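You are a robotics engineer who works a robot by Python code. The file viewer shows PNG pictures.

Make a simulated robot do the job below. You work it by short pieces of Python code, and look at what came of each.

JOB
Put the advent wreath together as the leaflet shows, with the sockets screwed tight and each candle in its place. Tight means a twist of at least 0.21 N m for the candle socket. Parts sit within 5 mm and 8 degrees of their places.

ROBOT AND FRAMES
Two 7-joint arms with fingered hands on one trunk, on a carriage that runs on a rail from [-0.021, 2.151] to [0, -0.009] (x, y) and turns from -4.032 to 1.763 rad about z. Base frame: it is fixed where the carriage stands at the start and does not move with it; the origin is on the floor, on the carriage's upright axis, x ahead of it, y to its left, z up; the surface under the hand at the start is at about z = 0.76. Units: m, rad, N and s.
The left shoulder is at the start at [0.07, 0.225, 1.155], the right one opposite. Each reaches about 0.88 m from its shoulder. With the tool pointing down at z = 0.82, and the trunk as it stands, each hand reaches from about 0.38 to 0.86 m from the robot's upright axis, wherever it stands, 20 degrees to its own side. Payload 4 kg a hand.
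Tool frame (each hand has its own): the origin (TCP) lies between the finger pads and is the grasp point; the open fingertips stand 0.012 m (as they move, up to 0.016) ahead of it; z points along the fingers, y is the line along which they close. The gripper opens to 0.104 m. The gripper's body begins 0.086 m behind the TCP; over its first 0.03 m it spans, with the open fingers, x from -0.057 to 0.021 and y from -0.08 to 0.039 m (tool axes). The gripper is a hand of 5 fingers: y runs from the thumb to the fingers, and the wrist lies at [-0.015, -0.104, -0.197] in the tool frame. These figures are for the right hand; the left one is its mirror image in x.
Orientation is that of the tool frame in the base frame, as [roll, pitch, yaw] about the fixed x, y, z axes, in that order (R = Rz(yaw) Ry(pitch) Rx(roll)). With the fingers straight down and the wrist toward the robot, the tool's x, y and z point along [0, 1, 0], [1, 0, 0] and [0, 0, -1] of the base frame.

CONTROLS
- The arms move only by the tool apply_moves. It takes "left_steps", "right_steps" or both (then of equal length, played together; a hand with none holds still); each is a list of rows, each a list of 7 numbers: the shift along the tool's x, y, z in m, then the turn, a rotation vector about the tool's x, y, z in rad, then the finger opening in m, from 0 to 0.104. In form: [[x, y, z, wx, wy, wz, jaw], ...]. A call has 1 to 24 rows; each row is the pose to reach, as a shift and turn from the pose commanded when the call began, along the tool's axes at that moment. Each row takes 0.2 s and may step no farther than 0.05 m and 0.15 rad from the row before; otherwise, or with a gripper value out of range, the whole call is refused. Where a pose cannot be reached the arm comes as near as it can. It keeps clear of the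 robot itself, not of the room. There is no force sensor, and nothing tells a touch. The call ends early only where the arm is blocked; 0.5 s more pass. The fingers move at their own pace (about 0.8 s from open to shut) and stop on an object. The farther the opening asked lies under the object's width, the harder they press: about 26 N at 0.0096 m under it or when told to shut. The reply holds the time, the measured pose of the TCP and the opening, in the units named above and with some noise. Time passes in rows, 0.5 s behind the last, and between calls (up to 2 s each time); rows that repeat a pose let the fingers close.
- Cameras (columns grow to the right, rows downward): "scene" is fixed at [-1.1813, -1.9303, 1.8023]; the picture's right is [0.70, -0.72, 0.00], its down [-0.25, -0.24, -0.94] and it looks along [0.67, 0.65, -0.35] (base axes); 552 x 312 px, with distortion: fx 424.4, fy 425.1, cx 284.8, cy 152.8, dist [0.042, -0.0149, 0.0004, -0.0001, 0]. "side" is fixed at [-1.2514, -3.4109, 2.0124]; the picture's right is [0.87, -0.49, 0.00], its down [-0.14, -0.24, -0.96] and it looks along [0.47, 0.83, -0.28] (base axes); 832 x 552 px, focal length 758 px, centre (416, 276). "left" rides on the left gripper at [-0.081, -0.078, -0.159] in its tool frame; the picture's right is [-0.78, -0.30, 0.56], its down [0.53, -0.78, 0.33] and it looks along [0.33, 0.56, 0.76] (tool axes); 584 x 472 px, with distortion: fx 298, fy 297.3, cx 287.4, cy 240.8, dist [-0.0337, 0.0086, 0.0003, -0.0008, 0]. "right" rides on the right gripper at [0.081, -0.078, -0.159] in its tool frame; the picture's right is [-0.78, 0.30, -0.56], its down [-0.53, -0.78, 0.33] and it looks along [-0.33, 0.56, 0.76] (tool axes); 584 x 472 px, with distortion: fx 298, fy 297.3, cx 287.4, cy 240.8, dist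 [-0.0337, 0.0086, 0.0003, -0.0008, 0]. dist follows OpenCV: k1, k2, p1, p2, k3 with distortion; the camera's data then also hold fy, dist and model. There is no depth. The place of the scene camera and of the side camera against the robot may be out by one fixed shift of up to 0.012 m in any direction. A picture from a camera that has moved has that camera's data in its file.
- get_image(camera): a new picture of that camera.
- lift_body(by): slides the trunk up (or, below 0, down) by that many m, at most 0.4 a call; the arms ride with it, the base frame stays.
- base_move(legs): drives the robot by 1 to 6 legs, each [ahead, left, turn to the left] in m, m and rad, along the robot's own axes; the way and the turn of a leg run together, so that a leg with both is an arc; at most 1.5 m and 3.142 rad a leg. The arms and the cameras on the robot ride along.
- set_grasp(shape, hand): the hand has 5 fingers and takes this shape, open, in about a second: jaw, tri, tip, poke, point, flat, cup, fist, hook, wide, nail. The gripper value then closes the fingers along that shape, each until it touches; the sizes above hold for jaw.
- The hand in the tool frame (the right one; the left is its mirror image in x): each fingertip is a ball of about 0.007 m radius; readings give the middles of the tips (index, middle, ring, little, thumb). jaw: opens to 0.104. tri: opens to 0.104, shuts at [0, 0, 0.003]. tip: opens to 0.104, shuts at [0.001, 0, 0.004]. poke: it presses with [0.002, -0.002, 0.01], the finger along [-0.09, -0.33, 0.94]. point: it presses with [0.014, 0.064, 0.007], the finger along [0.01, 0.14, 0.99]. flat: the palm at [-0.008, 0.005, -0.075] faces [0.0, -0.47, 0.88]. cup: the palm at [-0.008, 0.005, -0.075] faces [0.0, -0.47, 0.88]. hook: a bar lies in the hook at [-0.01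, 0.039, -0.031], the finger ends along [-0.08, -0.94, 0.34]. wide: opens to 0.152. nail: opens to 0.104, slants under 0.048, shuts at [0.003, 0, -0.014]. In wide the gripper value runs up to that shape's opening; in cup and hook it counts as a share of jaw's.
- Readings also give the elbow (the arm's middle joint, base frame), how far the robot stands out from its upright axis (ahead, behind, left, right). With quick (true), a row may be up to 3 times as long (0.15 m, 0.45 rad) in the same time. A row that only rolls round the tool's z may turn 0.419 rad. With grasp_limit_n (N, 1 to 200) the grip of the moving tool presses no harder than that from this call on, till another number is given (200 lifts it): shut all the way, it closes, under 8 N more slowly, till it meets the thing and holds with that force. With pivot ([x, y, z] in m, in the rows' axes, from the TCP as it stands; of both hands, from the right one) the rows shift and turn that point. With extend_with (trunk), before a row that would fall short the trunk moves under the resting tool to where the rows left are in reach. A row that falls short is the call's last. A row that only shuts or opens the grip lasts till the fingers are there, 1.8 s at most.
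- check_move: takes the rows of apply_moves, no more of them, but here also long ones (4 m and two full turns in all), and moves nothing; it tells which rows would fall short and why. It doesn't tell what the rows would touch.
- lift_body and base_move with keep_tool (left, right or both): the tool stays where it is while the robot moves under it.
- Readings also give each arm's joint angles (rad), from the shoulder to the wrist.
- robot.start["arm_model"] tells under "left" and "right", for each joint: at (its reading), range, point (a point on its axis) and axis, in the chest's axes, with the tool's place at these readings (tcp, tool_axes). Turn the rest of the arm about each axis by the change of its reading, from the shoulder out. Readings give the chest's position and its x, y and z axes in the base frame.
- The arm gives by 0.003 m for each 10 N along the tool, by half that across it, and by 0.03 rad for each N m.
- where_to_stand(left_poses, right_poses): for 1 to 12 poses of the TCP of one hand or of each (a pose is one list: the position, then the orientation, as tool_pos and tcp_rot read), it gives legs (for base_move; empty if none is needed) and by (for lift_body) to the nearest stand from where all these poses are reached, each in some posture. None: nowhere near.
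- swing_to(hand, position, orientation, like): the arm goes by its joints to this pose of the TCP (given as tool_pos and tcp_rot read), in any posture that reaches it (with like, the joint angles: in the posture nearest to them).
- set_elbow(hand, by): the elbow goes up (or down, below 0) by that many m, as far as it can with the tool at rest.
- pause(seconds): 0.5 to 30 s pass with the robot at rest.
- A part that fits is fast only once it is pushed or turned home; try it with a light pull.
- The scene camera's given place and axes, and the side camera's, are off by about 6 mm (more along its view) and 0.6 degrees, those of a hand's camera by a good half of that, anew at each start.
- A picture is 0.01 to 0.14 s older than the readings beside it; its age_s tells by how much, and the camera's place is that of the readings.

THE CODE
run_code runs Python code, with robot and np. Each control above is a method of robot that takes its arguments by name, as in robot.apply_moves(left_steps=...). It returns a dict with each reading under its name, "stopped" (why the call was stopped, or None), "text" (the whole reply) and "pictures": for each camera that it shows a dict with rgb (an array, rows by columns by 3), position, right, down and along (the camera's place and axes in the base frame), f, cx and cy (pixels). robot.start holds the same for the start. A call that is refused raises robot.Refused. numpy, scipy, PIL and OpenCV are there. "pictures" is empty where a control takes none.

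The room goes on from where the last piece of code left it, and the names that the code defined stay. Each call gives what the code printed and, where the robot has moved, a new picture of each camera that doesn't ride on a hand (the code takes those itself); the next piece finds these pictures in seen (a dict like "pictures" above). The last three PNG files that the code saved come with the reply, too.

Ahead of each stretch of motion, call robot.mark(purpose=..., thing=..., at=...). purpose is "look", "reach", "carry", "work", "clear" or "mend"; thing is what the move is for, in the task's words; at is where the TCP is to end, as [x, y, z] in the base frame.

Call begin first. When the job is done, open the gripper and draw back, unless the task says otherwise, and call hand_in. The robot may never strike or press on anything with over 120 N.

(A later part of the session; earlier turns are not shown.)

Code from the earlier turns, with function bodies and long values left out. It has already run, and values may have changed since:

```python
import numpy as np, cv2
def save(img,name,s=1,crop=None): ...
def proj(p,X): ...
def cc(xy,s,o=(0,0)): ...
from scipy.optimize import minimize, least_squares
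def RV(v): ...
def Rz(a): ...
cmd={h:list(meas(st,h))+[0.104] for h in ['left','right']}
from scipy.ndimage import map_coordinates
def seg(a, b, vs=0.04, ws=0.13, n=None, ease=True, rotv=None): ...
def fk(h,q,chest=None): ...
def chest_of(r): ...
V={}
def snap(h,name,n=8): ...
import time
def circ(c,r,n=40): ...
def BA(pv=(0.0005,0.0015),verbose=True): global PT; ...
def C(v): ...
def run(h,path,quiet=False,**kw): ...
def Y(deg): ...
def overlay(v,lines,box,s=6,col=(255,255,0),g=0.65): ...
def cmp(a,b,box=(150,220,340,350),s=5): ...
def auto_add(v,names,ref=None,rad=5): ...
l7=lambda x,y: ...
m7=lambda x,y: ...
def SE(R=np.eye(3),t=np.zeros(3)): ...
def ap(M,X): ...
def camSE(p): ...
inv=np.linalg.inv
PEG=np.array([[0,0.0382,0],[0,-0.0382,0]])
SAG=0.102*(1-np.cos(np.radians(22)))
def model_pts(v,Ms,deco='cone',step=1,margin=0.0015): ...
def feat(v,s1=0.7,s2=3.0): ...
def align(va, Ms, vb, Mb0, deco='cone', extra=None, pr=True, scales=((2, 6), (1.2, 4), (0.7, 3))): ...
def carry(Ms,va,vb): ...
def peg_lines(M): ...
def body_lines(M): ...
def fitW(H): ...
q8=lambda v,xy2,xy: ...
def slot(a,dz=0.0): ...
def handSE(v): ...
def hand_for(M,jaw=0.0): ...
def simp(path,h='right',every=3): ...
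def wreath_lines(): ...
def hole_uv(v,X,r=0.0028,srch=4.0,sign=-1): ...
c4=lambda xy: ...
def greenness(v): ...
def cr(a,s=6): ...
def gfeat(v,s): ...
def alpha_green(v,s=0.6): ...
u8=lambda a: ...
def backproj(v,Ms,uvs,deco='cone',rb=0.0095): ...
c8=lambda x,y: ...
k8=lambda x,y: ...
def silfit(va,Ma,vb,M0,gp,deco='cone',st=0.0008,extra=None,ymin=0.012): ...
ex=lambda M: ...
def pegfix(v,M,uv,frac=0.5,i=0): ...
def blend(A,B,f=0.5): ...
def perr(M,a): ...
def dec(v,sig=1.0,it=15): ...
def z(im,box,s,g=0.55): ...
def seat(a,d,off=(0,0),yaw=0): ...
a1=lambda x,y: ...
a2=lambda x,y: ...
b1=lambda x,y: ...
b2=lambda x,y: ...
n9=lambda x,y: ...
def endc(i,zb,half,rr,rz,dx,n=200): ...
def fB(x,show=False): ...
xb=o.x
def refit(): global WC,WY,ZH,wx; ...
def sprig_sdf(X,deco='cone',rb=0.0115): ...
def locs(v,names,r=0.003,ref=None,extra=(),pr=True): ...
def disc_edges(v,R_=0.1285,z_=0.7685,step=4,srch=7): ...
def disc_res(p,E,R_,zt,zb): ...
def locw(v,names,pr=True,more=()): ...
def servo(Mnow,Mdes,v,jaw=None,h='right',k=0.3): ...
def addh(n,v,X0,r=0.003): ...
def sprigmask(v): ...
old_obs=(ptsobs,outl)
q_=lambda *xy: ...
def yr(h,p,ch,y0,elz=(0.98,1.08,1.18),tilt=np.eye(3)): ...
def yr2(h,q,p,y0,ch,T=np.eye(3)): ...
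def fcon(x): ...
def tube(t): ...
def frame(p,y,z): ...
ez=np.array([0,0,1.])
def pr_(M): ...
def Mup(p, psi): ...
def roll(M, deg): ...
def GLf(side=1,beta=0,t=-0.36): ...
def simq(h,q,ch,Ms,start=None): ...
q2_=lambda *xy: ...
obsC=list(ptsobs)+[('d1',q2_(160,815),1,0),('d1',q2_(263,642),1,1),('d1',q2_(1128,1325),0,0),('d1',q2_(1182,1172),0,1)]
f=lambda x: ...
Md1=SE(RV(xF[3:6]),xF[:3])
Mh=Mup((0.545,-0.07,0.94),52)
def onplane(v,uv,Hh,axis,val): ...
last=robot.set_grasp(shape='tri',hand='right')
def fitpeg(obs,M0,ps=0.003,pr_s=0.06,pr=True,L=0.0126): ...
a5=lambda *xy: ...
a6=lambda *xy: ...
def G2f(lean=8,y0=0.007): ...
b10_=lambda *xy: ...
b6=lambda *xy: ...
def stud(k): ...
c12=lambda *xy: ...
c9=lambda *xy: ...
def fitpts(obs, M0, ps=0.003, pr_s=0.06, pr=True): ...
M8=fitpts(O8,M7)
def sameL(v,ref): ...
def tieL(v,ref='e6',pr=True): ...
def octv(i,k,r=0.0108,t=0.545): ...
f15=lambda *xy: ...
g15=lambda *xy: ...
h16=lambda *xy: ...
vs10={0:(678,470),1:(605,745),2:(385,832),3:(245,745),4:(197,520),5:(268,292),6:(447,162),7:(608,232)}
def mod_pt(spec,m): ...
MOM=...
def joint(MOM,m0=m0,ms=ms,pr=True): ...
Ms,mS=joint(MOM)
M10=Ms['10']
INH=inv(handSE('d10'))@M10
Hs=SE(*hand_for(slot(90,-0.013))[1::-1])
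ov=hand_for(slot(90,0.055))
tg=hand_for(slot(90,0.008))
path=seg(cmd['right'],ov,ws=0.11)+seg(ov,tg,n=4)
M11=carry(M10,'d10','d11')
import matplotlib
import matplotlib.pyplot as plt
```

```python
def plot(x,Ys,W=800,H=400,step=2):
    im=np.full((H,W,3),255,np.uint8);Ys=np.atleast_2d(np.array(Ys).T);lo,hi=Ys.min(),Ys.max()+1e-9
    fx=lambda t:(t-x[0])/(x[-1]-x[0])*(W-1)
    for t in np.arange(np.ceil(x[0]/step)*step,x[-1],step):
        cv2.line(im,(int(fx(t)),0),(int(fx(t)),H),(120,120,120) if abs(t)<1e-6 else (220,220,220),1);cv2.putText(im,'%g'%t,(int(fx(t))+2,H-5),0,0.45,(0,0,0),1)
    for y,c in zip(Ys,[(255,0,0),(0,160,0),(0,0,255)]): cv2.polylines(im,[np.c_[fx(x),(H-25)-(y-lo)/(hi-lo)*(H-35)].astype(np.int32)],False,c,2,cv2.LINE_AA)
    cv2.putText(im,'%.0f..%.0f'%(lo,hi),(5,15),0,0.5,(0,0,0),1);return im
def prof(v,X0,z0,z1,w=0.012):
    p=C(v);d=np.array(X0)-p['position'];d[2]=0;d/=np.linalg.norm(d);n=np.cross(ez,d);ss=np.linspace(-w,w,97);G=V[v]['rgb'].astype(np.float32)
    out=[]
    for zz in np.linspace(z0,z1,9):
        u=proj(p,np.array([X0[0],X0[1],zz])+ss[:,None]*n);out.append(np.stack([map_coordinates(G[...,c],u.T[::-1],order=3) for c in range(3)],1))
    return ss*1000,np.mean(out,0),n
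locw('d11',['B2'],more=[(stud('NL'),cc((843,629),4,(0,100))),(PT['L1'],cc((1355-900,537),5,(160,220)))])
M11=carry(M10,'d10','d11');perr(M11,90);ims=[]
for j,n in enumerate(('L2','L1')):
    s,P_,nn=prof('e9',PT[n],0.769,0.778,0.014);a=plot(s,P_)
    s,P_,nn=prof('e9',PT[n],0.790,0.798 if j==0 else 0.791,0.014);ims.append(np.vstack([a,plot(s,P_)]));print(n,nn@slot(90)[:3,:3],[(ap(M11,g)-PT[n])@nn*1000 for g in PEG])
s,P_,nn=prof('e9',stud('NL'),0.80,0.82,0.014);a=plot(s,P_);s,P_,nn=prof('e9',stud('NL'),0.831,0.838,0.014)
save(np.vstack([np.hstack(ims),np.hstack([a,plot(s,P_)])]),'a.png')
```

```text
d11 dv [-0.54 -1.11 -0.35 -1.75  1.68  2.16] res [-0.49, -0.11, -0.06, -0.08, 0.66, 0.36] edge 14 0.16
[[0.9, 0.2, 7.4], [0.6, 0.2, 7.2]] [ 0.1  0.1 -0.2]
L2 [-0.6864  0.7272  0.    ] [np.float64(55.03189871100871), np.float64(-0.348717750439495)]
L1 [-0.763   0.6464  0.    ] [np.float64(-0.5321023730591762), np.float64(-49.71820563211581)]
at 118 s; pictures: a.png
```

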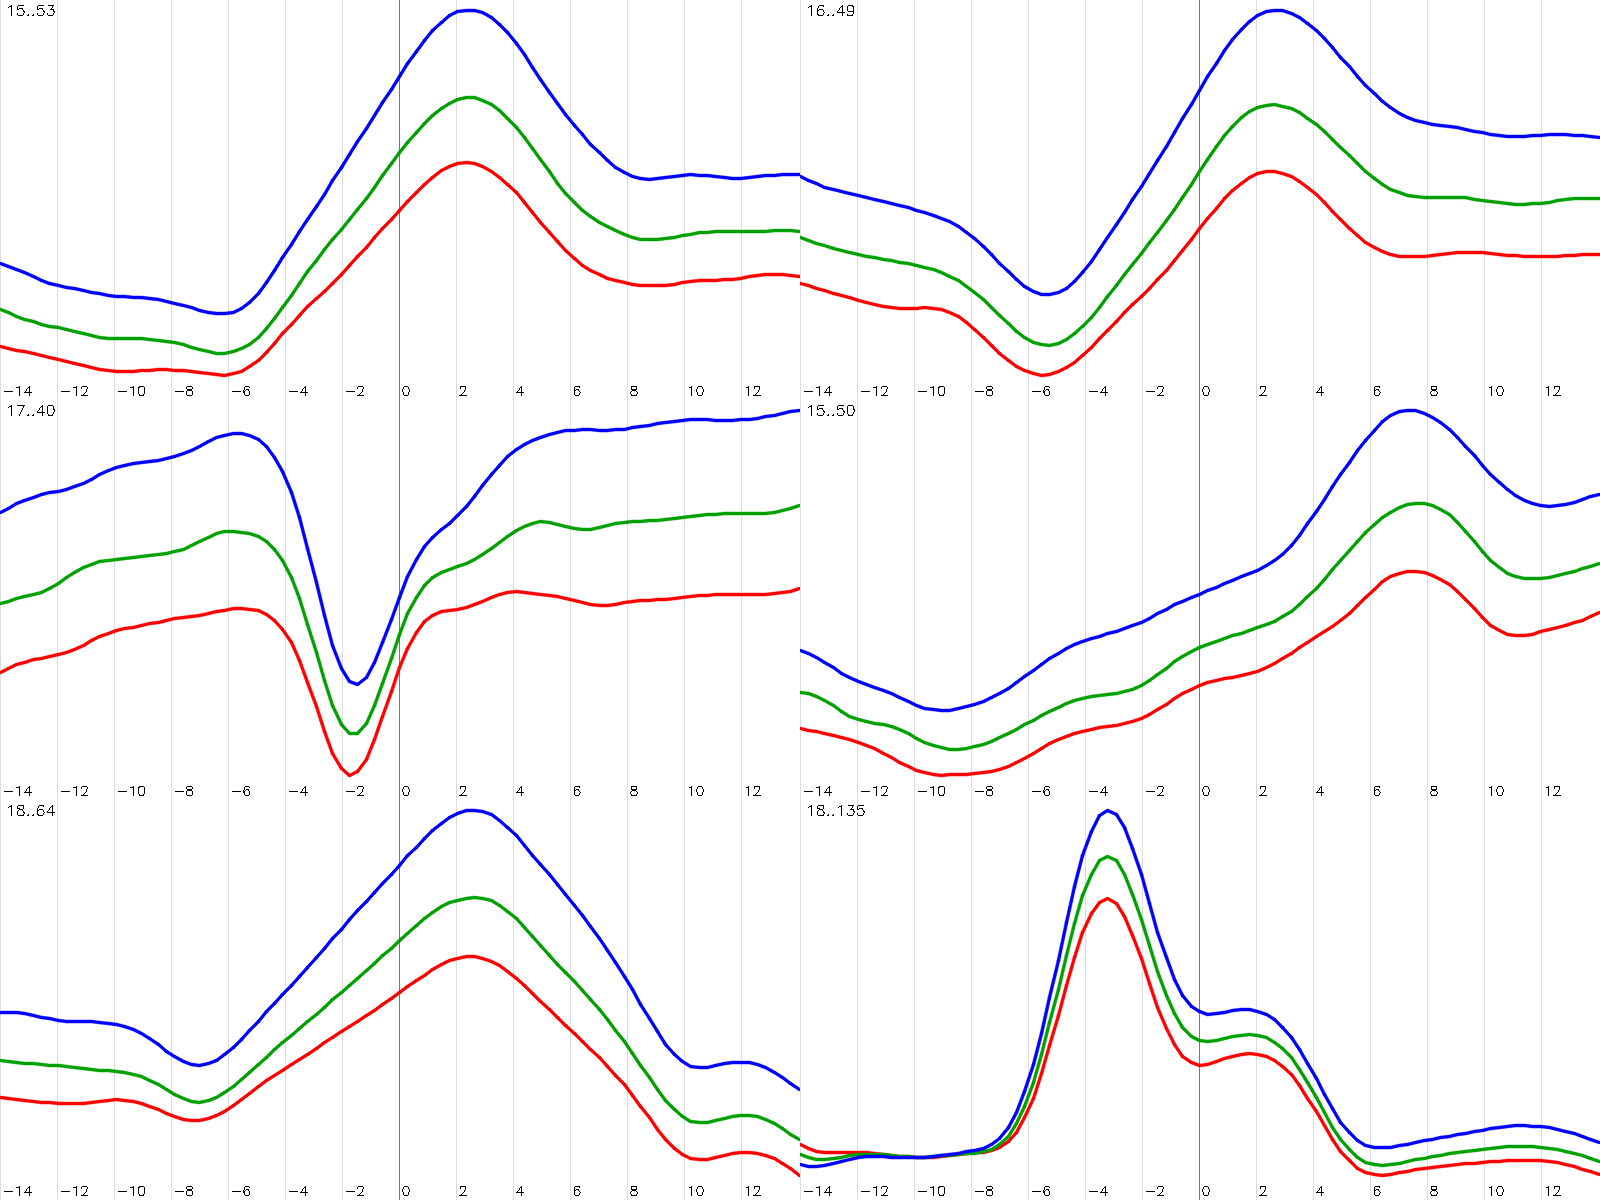

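```python
t1=servo(M11,slot(90,0.002),'d11',k=0.75);t2=servo(M11,slot(90,-0.005),'d11',k=0.75)
print(np.round((t2[0]-cmd['right'][0])*1000,1))
run('right',[t1,[(t1[0]+t2[0])/2,t2[1],0.0],t2])
snap('right','d12',8);snap('left','e10',8);print(V['d12']['tips'],last['right_finger_gap']);tieL('e10')
locw('d12',['B2'])
M12=carry(M11,'d11','d12');perr(M12,90)
save(overlay('e10',peg_lines(M12)+[circ(PT[n],0.0027,20) for n in ('L1','L2')],(320,85,400,170),15,g=0.5),'b.png')
save(cmp('d11','d12',(160,220,340,350),5),'c.png')
```

```text
[  0.    0.6 -12.5]
right pos [ 0.5495 -0.3249  0.8093] err mm [ 0.6 -0.7  1.1] rot err [ 0.    -0.    -0.004] gap 0.0291 q [-0.538, 0.984, 0.264, 1.742, 1.592, -0.667, -1.484]
[[ 0.0086  0.0182  0.005 ]
 [-0.0086  0.0176  0.0042]
 [-0.025  -0.0043 -0.0653]
 [-0.0369 -0.0048 -0.0706]
 [ 0.0007 -0.028   0.0029]] 0.0291
e10 n 12 d [ 0.13  0.17  0.37  0.12  0.24 -0.43] rms 0.06
d12 dv [-0.09  0.38 -0.27 -1.54  0.74  4.23] res [-0.94, 0.07] edge 17 0.32
[[0.9, 0.4, -3.9], [0.5, 0.4, -3.7]] [-0.1  0.1 -0.3]
at 119 s; pictures: scene, side, b.png, c.png
```

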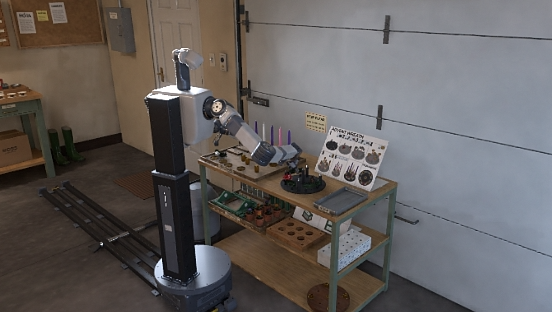

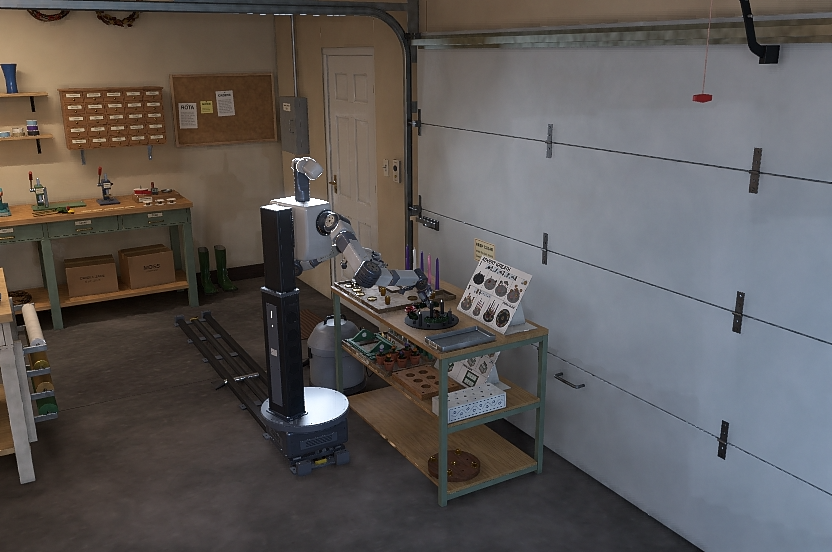

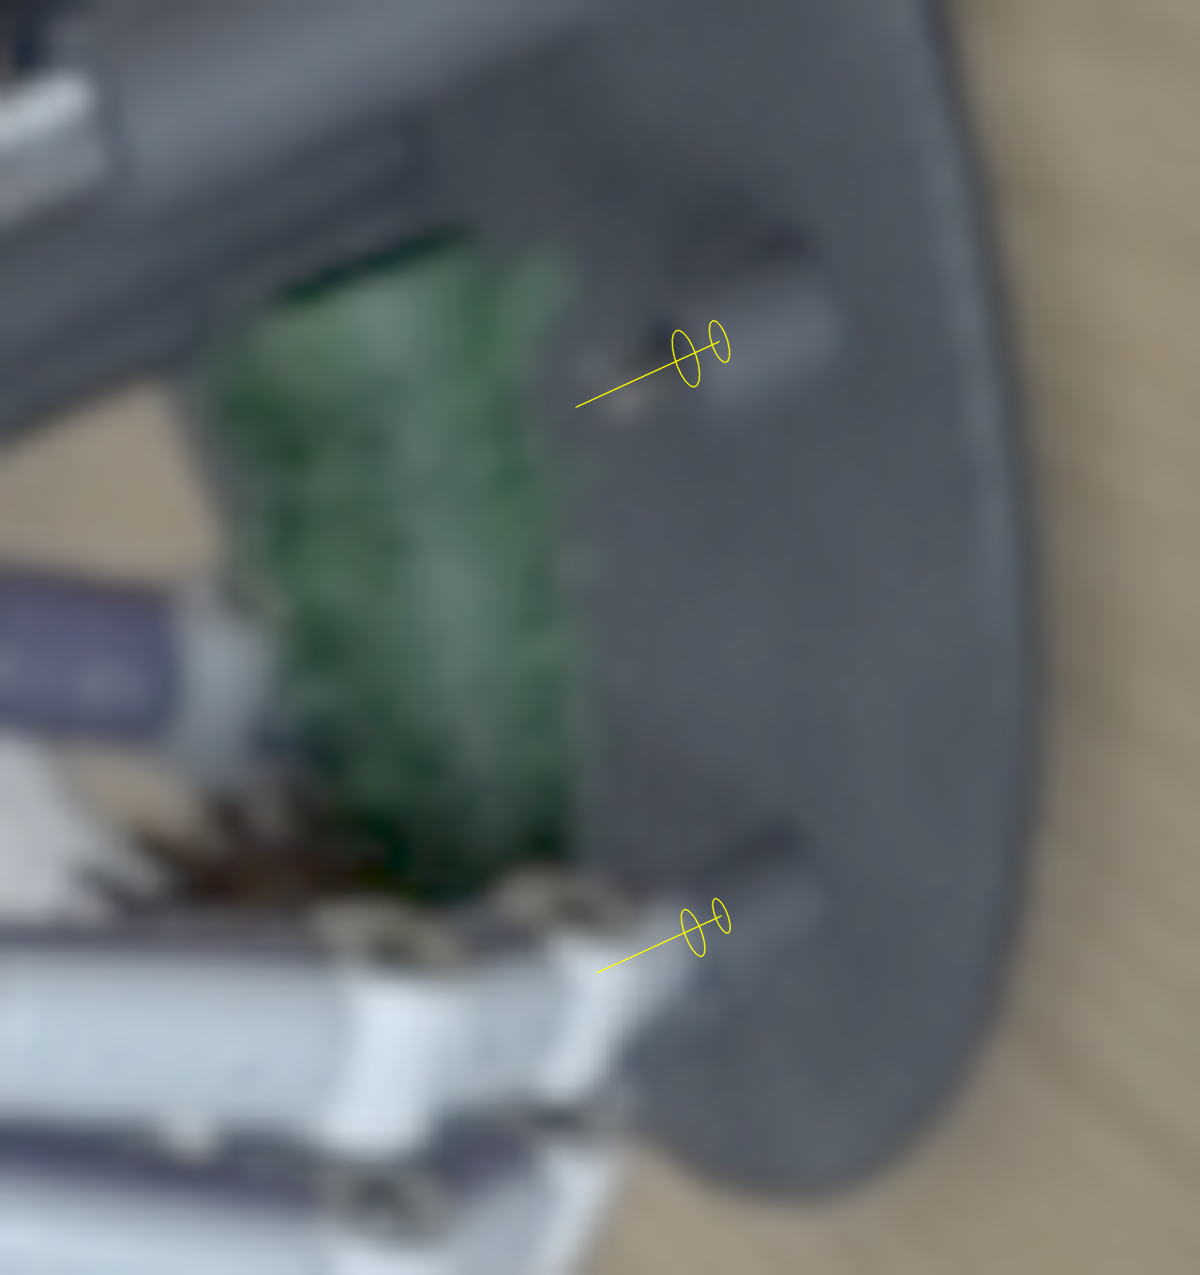

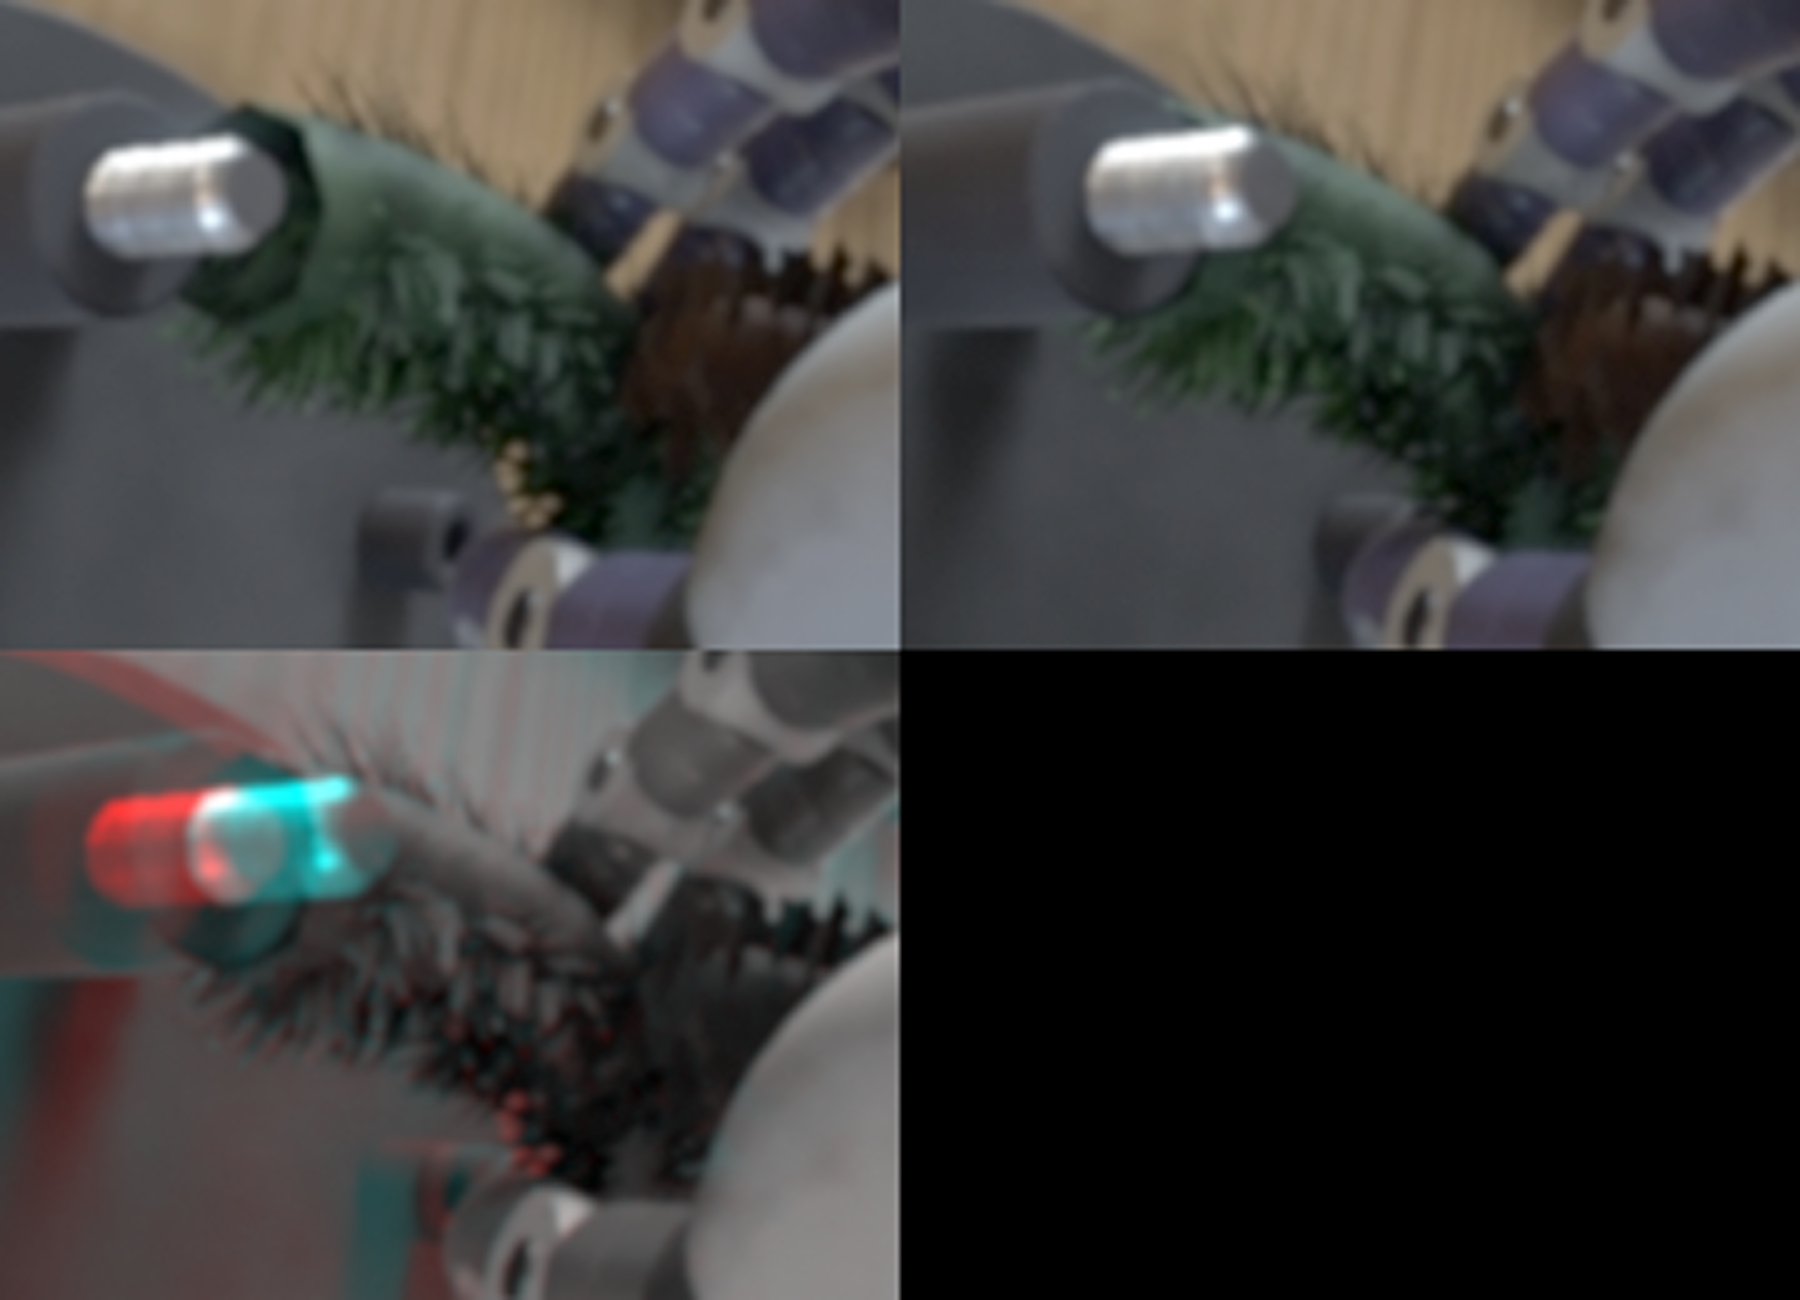

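```python
c0=cmd['right'];tg=[c0[0]+[0,0,-0.0145],c0[1],0.0]
robot.mark(purpose='work',thing='pine cone sprig (press home in the left slot)',at=[float(x) for x in tg[0]])
run('right',seg(c0,tg,n=3))
snap('right','d13',8);snap('left','e11',8);print(V['d13']['tips'],last['right_finger_gap']);tieL('e11')
locw('d13',['B2'])
M13=carry(M12,'d12','d13');perr(M13,90)
save(overlay('e11',peg_lines(M13)+[circ(PT[n],0.0027,20) for n in ('L1','L2')],(320,85,400,170),15,g=0.5),'b.png')
save(cmp('d12','d13',(160,220,340,350),5),'c.png')
```

```text
right pos [ 0.5478 -0.3232  0.8003] err mm [-1.1  1.   6.6] rot err [-0.002 -0.004 -0.006] gap 0.0292 q [-0.513, 0.967, 0.236, 1.714, 1.592, -0.66, -1.511]
[[ 0.0086  0.0182  0.005 ]
 [-0.0086  0.0176  0.0042]
 [-0.0249 -0.0033 -0.0659]
 [-0.0369 -0.0048 -0.0706]
 [ 0.0002 -0.0275  0.0026]] 0.0292
e11 n 11 d [-0.61  0.14 -0.9   0.43 -1.91 -0.13] rms 0.06
d13 dv [ 0.4  -0.07 -0.83 -2.04  1.03 10.65] res [-0.36, 0.12] edge 17 0.52
[[1.6, 0.2, -12.7], [0.8, 0.2, -12.8]] [ 0.1  0.3 -0.6]
at 120 s; pictures: scene, side, b.png, c.png
```

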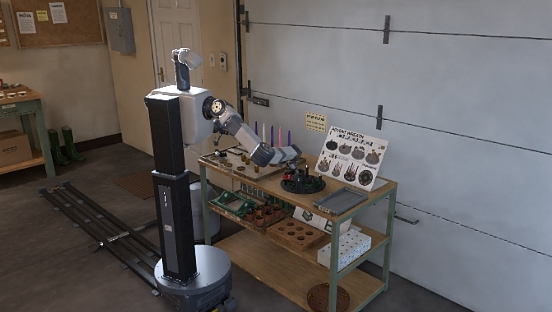

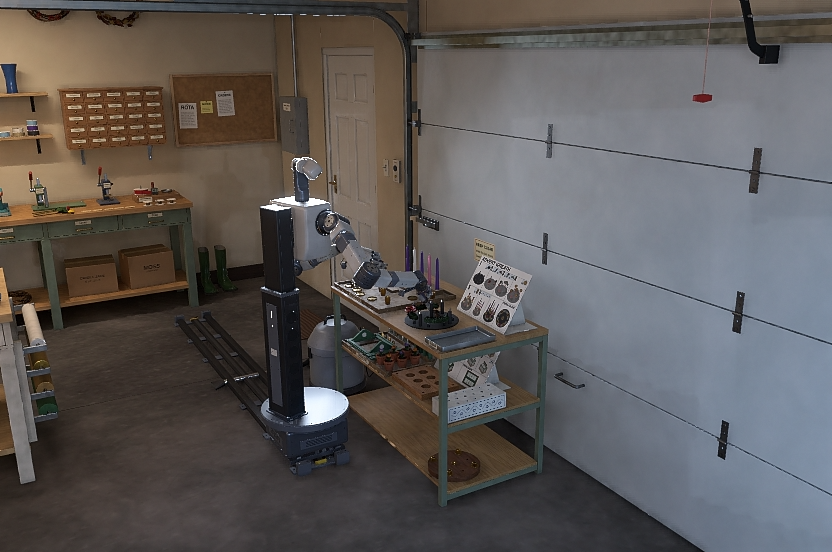

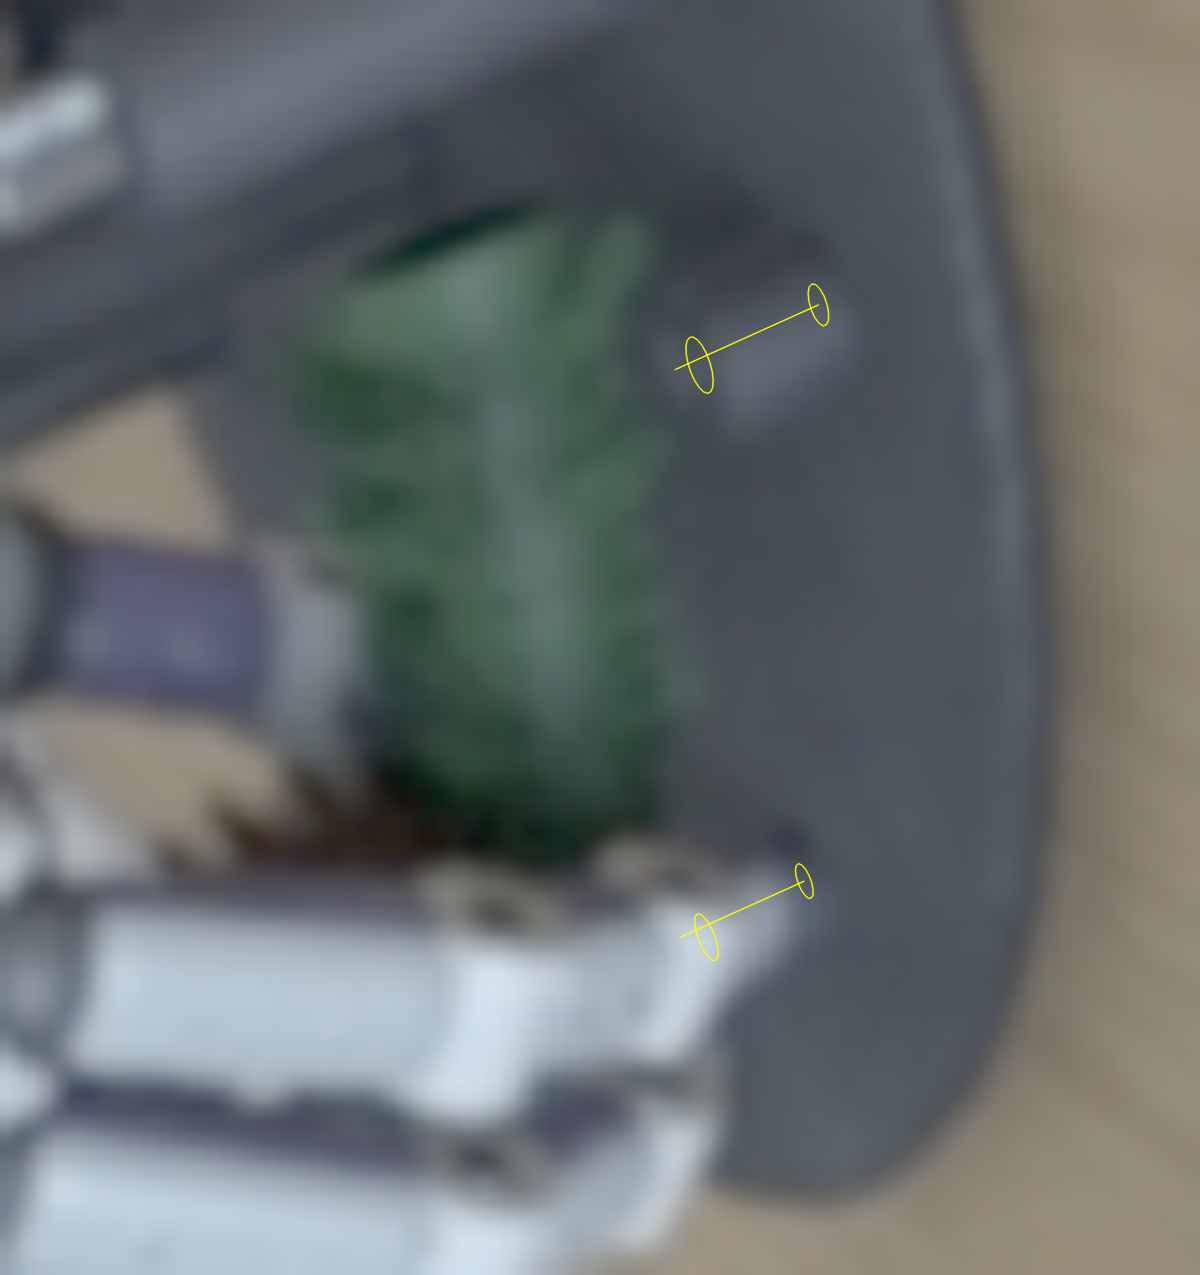

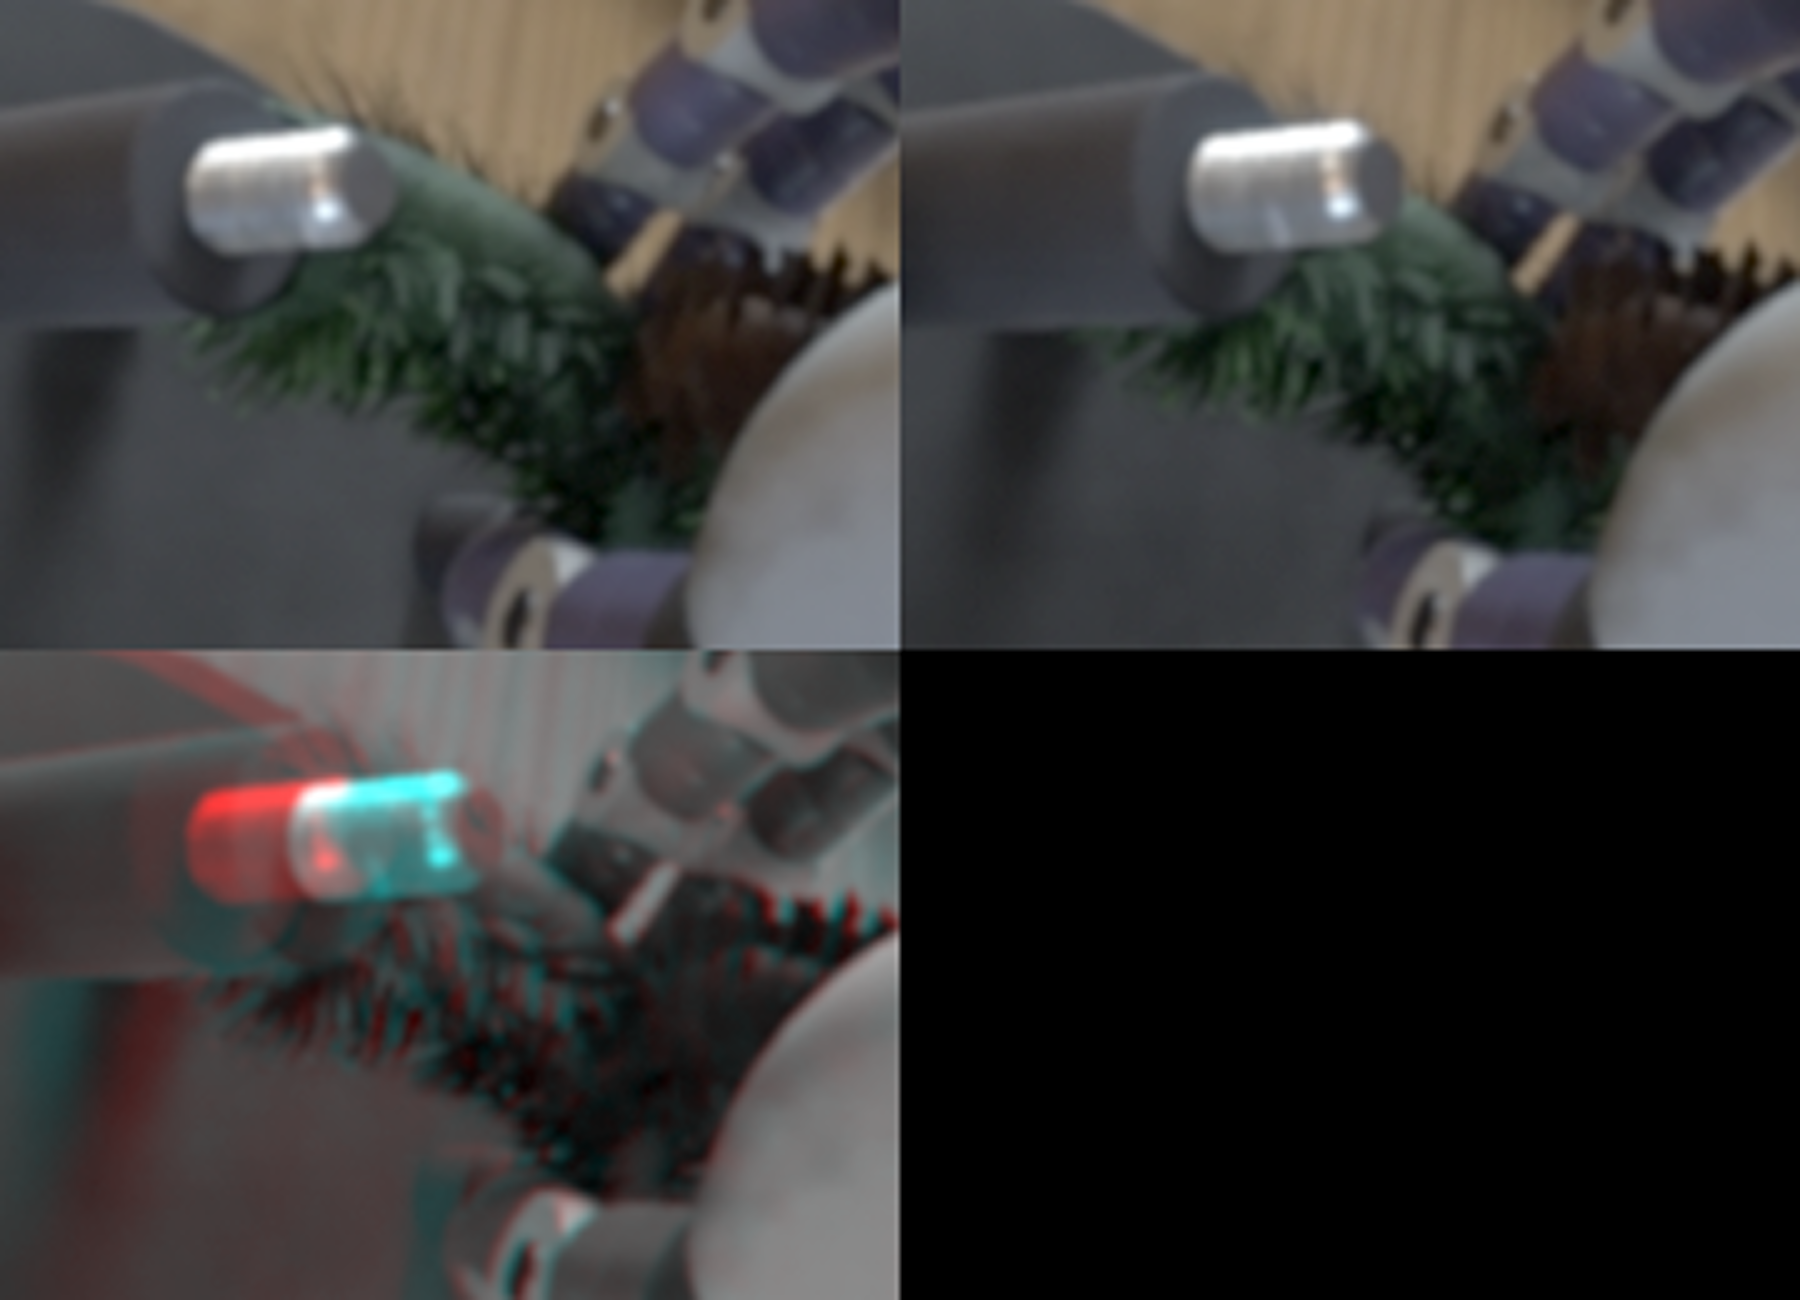

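```python
def hand_sph(h,g=0.024,shape='tri'):
    S=[]
    def ch_(pts,n=3):
        for a,b in zip(pts[:-1],pts[1:]):
            for t in np.linspace(0,1,n+1): S.append(np.array(a)*(1-t)+np.array(b)*t)
    ext=lambda x,xm:[(x,g,0.004,.008),(x,g+0.009,-0.014,.009),(x,0.028+0.55*g,-0.043,.010),(xm,0.030,-0.085,.012)]
    ch_(ext(0.009 if shape=='tri' else 0.0,0.012))
    if shape=='tri': ch_(ext(-0.009,-0.008))
    else: ch_([(-0.008,0.03,-0.082,.012),(-0.009,0.024,-0.032,.009),(-0.009,-0.003,-0.040,.009),(-0.009,-0.004,-0.055,.008)])
    ch_([(-0.028,0.028,-0.082,.012),(-0.026,0.022,-0.036,.009),(-0.025,-0.005,-0.043,.009),(-0.025,-0.005,-0.064,.008)])
    ch_([(-0.047,0.022,-0.088,.011),(-0.044,0.018,-0.044,.009),(-0.039,-0.006,-0.05,.009),(-0.037,-0.005,-0.069,.008)])
    ch_([(0,-g,0.003,.009),(0.002,-g-0.007,-0.019,.010),(0.003,-0.022-0.55*g,-0.052,.012),(0.004,-0.025-0.2*g,-0.075,.018),(0,-0.03,-0.095,.02)])
    for x in (0.007,-0.017,-0.041): ch_([(x,0.022,-0.09,.016),(x*0.6-0.006,-0.045,-0.125,.022)],4)
    ch_([(-0.015,-0.06,-0.14,.034),(-0.015,-0.08,-0.165,.036),(-0.015,-0.104,-0.197,.05)],1)
    ch_([(0.086,-0.087,-0.172,.026),(0.06,-0.08,-0.16,.012),(0.02,-0.07,-0.152,.012)],2)
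    S=np.array(S)
    if h=='left': S[:,0]*=-1
    return S
def place(S,M): return np.c_[ap(M,S[:,:3]),S[:,3]]
def caps(a,b,r,n=8): return np.array([[*(np.array(a)*(1-t)+np.array(b)*t),r] for t in np.linspace(0,1,n)])
def arm_sph(h,q,ch):
    p=fk(h,q,ch)[2];return np.vstack([caps(p[3],p[4+1],0.047,9),caps(p[1],p[3],0.055,7)])
def clr(A,B,arg=False):
    D=np.linalg.norm(A[:,None,:3]-B[None,:,:3],axis=2)-A[:,None,3]-B[None,:,3]
    if arg: i,j=np.unravel_index(D.argmin(),D.shape);return round(D.min(),4),i,j
    return D.min()
# check the model on the proven pass
print('proven',clr(place(hand_sph('right'),handSE('d7')),place(hand_sph('left'),handSE('e5')),True),clr(place(hand_sph('right',shape='tip'),handSE('d4')),place(hand_sph('left'),handSE('e2')),True))
ptsobs,outl=old_obs
o=least_squares(lambda x:np.r_[fB(np.r_[x,0.031,0.0126,0.565,0.0105,0.0105,0.0015])],xb[:6],x_scale=1e-3);MB=SE(RV(o.x[3:]),o.x[:3]);print(np.round(MB,4),np.round(o.fun,1),ap(MB,[[-0.0045,0,0.03],[-SAG,0,0.0565]]))
def lying_grip(M,t,yaw,th,ga):
    # hand over a lying sprig: closing across the tube, th: lean to the deco side, ga: lean to +y end
    c=ap(M,tube(t)[0]+[0.002,0,-0.001]);yy=M[:3,1].copy();yy[2]=0;yy/=np.linalg.norm(yy);xx=np.cross(yy,ez)
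    R=frame(c,xx*(1 if yaw==0 else -1),-ez)[:3,:3];R=RV(-np.radians(th)*yy)@RV(-np.radians(ga)*xx)@R
    return SE(R,c+R[:,2]*-0.002)
qr=np.array(last['right_joint angles']);ql=np.array(last['left_joint angles']);ch=chest_of(last)
for th,ga,dz in [(15,0,0),(15,-10,0),(15,0,-0.08),(25,-10,0)]:
    Hp=lying_grip(MB,0.37,180,th,ga);ch2=(ch[0]+[0,0,dz],ch[1]);Gp=inv(MB)@Hp
    r=simq('right',qr,ch2,[SE(Y(73),np.array([0.54,-0.3,0.92])),SE(Y(120),np.array([0.5,0.05,0.92])),SE(t=np.array([0,0,0.06]))@Hp,Hp,SE(t=np.array([0,0,0.06]))@Hp,roll(Mh,-67)@Gp])
    print(th,ga,dz,round(r[0],4),round(r[1],2),np.round(r[3][2:],2).tolist())
```

```text
proven (np.float64(0.0083), np.int64(50), np.int64(12)) (np.float64(0.0304), np.int64(53), np.int64(0))
[[ 0.4123  0.0467 -0.9099  0.4728]
 [-0.075   0.997   0.0172  0.2653]
 [ 0.908   0.0611  0.4146  0.7787]
 [ 0.      0.      0.      1.    ]] [-0.3 -0.1 -0.5  0.4  0.1 -0.3 -0.1  0.  -0.5 -0.6 -0.9 -0.3 -1.   0.2 -1.2 -0.5 -0.8 -0.3 -1.1 -0.8 -1.  -0.4 -0.   0.4  1.1  0.7  0.9 -0.1  0.7  0.8  0.7
  0.6 -1.  -1.4 -0.8 -1.5 -1.2 -0.7 -2.  -4.1 -3.9 -0.8 -0.4 -1.4 -2.6 -0.3 -0.4 -0.3  1.3  0.6  0.8] [[0.4436 0.2661 0.787 ]
 [0.4183 0.2668 0.7954]]
15 0 0 0.0353 0.1 [[1.26, -0.3, -1.57, 0.65, 1.68, -1.48, -1.87]]
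15 -10 0 0.0002 0.12 [[1.07, -0.22, -1.18, 0.84, 1.29, -1.54, -1.92], [1.01, -0.28, -1.21, 0.65, 1.26, -1.44, -2.05], [1.07, -0.22, -1.17, 0.84, 1.29, -1.54, -1.92], [0.71, 0.85, -0.66, 1.9, 0.99, -1.54, 0.03]]
15 0 -0.08 0.0384 0.1 []
25 -10 0 0.0002 0.18 [[1.05, -0.18, -1.25, 1.01, 1.16, -1.5, -1.79], [0.98, -0.22, -1.29, 0.87, 1.12, -1.39, -1.88], [1.05, -0.18, -1.25, 1.01, 1.16, -1.5, -1.79], [0.81, 0.76, -0.73, 1.79, 0.99, -1.72, -0.0]]
at 120 s; pictures: none, as the robot has not moved
```

```python
def G2f(lean=8,y0=0.007,lam=0):
    a=np.radians(lean);G=frame([-0.0045,y0,0.032],[-np.cos(a),0,np.sin(a)],[-np.sin(a),0,-np.cos(a)])
    return G@SE(RV(np.array([0,-np.radians(lam),0])))
print(np.round(G2f(0,0,20),2))
def sprig_sph(rd=0.018):
    S=[[*(tube(t)[0]+[0.002,0,-0.001]),0.016] for t in np.linspace(-0.47,0.47,11)]+[[-SAG,0,0.058,rd]]
    for p in PEG: S+=[[p[0],p[1],z_,0.0023] for z_ in (0.002,0.007,0.012)]
    return np.array(S)
rng=np.random.default_rng(1);t0=time.time();res=[];HL=hand_sph('left');HRo=hand_sph('right',0.033);HR=hand_sph('right');picks={}
UP=lambda z_:SE(t=np.array([0,0,z_]))
for t in (-0.37,0.37):
  for th in (0,12):
    for ga in ((-45,-30) if t<0 else (10,30)):
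        Hp=lying_grip(MB,t,0,th,ga);S=place(hand_sph('left',0.033),Hp);sp=place(sprig_sph(),MB)
        r=simq('left',ql,ch,[UP(0.08)@Hp,Hp,UP(0.08)@Hp])
        print(t,th,ga,'low',round((S[:,2]-S[:,3]).min(),3),'low far',round((S[:,2]-S[:,3])[np.linalg.norm(S[:,:3]-Hp[:3,3],axis=1)>0.06].min(),3),'sprig',round(clr(S,sp),4),round(r[0],4),round(r[1],2),np.round(r[3][1],2) if len(r[3])>1 else None)
        if r[0]<0.002 and clr(S,sp)>0.001: picks[(t,th,ga)]=(inv(MB)@Hp,r[3][-1])
n=0
while time.time()-t0<100:
    k=list(picks)[rng.integers(len(picks))];Gp,q0=picks[k]
    P_=rng.uniform([0.48,-0.1,0.9],[0.60,0.22,1.0]);psi=rng.uniform(-100,120);ro=rng.uniform(-35,10);pi_=rng.uniform(-25,25);lam=rng.uniform(0,27)
    M=Mup(P_,psi)@SE(np.eye(3),np.array([0,0,0.03]))@SE(RV(np.radians([pi_,ro,0])))@SE(np.eye(3),-np.array([0,0,0.03]))
    G=G2f(5,0.007 if k[0]<0 else -0.004,lam);A=place(HL,M@Gp);Bo=place(HRo,M@G);c=min(clr(A,Bo),clr(A,place(HRo,M@G@SE(t=np.array([0,0,-0.04])))))
    if c<0.006: continue
    n+=1
    rl=simq('left',q0,ch,[M@Gp])
    if rl[0]>0.002: continue
    rr=simq('right',qr,ch,[M@G])
    if rr[0]>0.002: continue
    al,ar=arm_sph('left',rl[3][-1],ch),arm_sph('right',rr[3][-1],ch)
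    c2=min(clr(A,ar),clr(al,Bo),clr(al,ar));low=min((A[:,2]-A[:,3]).min(),(al[:,2]-al[:,3]).min())
    if c2>0.02 and low>0.84: res.append((round(min(rl[1],rr[1]),2),round(c,3),round(c2,3),k,np.round(P_,2).tolist(),int(psi),int(ro),int(pi_),int(lam),round(rl[2],1),np.round(rl[3][-1],1).tolist()))
print(n,len(res))
for r in sorted(res,key=lambda r:-(min(r[0],0.3)+8*min(r[1],0.015)))[:20]: print(*r)
```

```text
[[ 0.   -1.    0.   -0.  ]
 [-0.94  0.    0.34  0.  ]
 [-0.34  0.   -0.94  0.03]
 [ 0.    0.    0.    1.  ]]
-0.37 0 -45 low 0.774 low far 0.806 sprig 0.0004 0.0002 0.1 [-0.08 -0.24 -0.47  1.7  -1.01 -1.1  -0.07]
-0.37 0 -30 low 0.776 low far 0.815 sprig 0.002 0.0001 0.1 [-0.07 -0.24 -0.37  1.81 -0.68 -1.13 -0.19]
-0.37 12 -45 low 0.774 low far 0.805 sprig 0.0056 0.0002 0.1 [-0.19 -0.25 -0.43  1.72 -1.19 -0.86  0.15]
-0.37 12 -30 low 0.773 low far 0.814 sprig 0.0072 0.0001 0.1 [-0.2  -0.25 -0.33  1.85 -0.75 -0.83 -0.1 ]
0.37 0 10 low 0.783 low far 0.823 sprig 0.0036 0.0 0.33 [ 0.12 -0.01  0.04  1.79  0.36 -1.36 -0.31]
0.37 0 30 low 0.78 low far 0.804 sprig 0.0012 0.0 0.37 [ 0.16  0.17  0.04  1.63  0.83 -1.32 -0.21]
0.37 12 10 low 0.778 low far 0.826 sprig 0.0073 0.0 0.34 [-0.01  0.05  0.03  1.84  0.52 -1.09 -0.38]
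0.37 12 30 low 0.778 low far 0.807 sprig 0.0065 0.0 0.39 [ 0.06  0.27 -0.02  1.66  1.04 -1.05 -0.34]
1264 12
0.21 0.019 0.051 (0.37, 12, 30) [0.57, 0.19, 0.98] 117 -13 22 21 1.6 [1.4, -0.2, -0.8, 0.5, 0.8, -1.8, -0.4]
0.19 0.018 0.046 (0.37, 12, 30) [0.57, 0.09, 1.0] 106 -34 24 20 1.4 [1.2, -0.2, -0.7, 0.7, 1.0, -1.7, -0.5]
0.2 0.012 0.025 (0.37, 12, 30) [0.56, 0.19, 0.98] 93 -12 24 14 1.4 [1.3, -0.1, -0.8, 0.7, 0.8, -1.8, -0.7]
0.16 0.013 0.03 (0.37, 0, 30) [0.54, 0.14, 0.94] 114 -25 19 13 1.3 [1.2, -0.2, -0.7, 0.7, 0.7, -1.8, -0.4]
0.13 0.019 0.067 (0.37, 12, 30) [0.55, 0.1, 0.97] 118 -12 23 26 1.5 [1.2, -0.3, -0.8, 0.7, 0.7, -1.8, -0.2]
0.1 0.015 0.037 (0.37, 12, 30) [0.52, 0.11, 0.91] 115 -2 20 17 1.6 [1.3, -0.3, -1.2, 0.5, 1.0, -1.7, -0.2]
0.1 0.018 0.047 (0.37, 12, 30) [0.55, -0.01, 0.96] 111 -33 21 20 1.4 [1.3, -0.3, -1.0, 0.7, 1.1, -1.5, -0.3]
0.1 0.019 0.041 (0.37, 12, 30) [0.51, 0.11, 0.98] 91 -6 18 23 1.5 [1.3, -0.3, -1.0, 0.7, 0.9, -1.9, -0.5]
0.1 0.018 0.02 (0.37, 0, 30) [0.53, 0.1, 0.98] 93 -25 23 17 1.2 [1.2, -0.3, -0.8, 0.8, 0.7, -1.9, -0.6]
0.1 0.019 0.048 (0.37, 12, 30) [0.5, -0.03, 0.9] 103 -21 24 21 1.5 [1.2, -0.3, -1.3, 0.9, 1.2, -1.5, -0.2]
0.1 0.018 0.039 (0.37, 12, 30) [0.49, 0.17, 0.96] 85 -3 19 20 1.3 [1.3, -0.1, -1.2, 1.0, 1.0, -1.9, -0.5]
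0.11 0.012 0.025 (0.37, 12, 30) [0.51, 0.17, 0.94] 114 -6 9 14 1.6 [1.3, -0.2, -0.8, 0.4, 0.8, -1.9, -0.5]
at 120 s; pictures: none, as the robot has not moved
```

```python
def posts_sph():
    S=[]
    for k in ('C','NL','FL','FR','NR'):
        s=stud(k);S+=list(caps([s[0],s[1],0.772],s-[0,0,0.017],0.0085,8))+list(caps(s-[0,0,0.012],s-[0,0,0.003],0.0042,3))
    return np.array(S)
WS=np.vstack([posts_sph(),place(sprig_sph(0.021),slot(180,-0.013)),place(sprig_sph(0.014),slot(90,-0.013)),place(sprig_sph(0.014),slot(270,-0.013))])
res=[];sp=place(sprig_sph(),MB);PL=np.array([[0.394,0.269],[0.40,0.18]])
for t in (-0.45,-0.37,-0.3,0.3,0.37,0.45):
  for th in (15,22,30,37):
    for ga in (-30,-15,0,15,30):
      for sk in (-20,0,20):
        Hp=lying_grip(MB,t,180,th,ga);Hp=Hp@SE(Rz(np.radians(sk)));S=place(hand_sph('right',0.030),Hp)
        low=(S[:,2]-S[:,3]).min();cs=clr(S,sp)
        near=np.linalg.norm(S[:,None,:2]-PL[None],axis=2).min(1)<0.029+S[:,3]*0.7;lp=(S[near,2]-S[near,3]).min()-0.779 if near.any() else 1
        wall=((S[:,0]-S[:,3]<0.362)|(S[:,1]+S[:,3]>0.326));lw=(S[wall,2]-S[wall,3]).min()-0.795 if wall.any() else 1
        Hs=slot(0,-0.013)@inv(MB)@Hp;S2=place(hand_sph('right',0.027),Hs);cw=clr(S2,WS);l2=(S2[:,2]-S2[:,3]).min()-0.766
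        res.append((round(min(cs+0.003,low-0.768,lp+0.002,lw,cw,l2),4),t,th,ga,sk,np.round([cs,low-0.77,lp,lw,cw,l2],3).tolist()))
for r in sorted(res,reverse=True)[:8]: print(*r)
```

```text
-0.0011 -0.45 30 -15 20 [-0.003, -0.002, 0.003, 1.0, -0.001, 0.006]
-0.0027 -0.37 30 -15 20 [-0.005, -0.005, -0.003, 0.04, 0.005, 0.006]
-0.0033 -0.45 37 -15 20 [-0.003, -0.005, -0.001, 0.021, 0.0, 0.008]
-0.0037 -0.45 37 0 20 [-0.004, -0.006, -0.005, 0.023, 0.003, 0.01]
-0.004 -0.45 37 0 0 [-0.002, -0.005, -0.006, 0.024, 0.003, 0.009]
-0.0041 0.45 37 15 -20 [-0.004, 0.0, 0.004, 0.002, -0.004, 0.008]
-0.0045 -0.37 30 -15 0 [0.004, -0.006, -0.005, 0.054, 0.011, 0.006]
-0.0046 0.37 37 0 0 [0.002, -0.003, -0.007, 0.008, -0.005, 0.009]
at 120 s; pictures: none, as the robot has not moved
```

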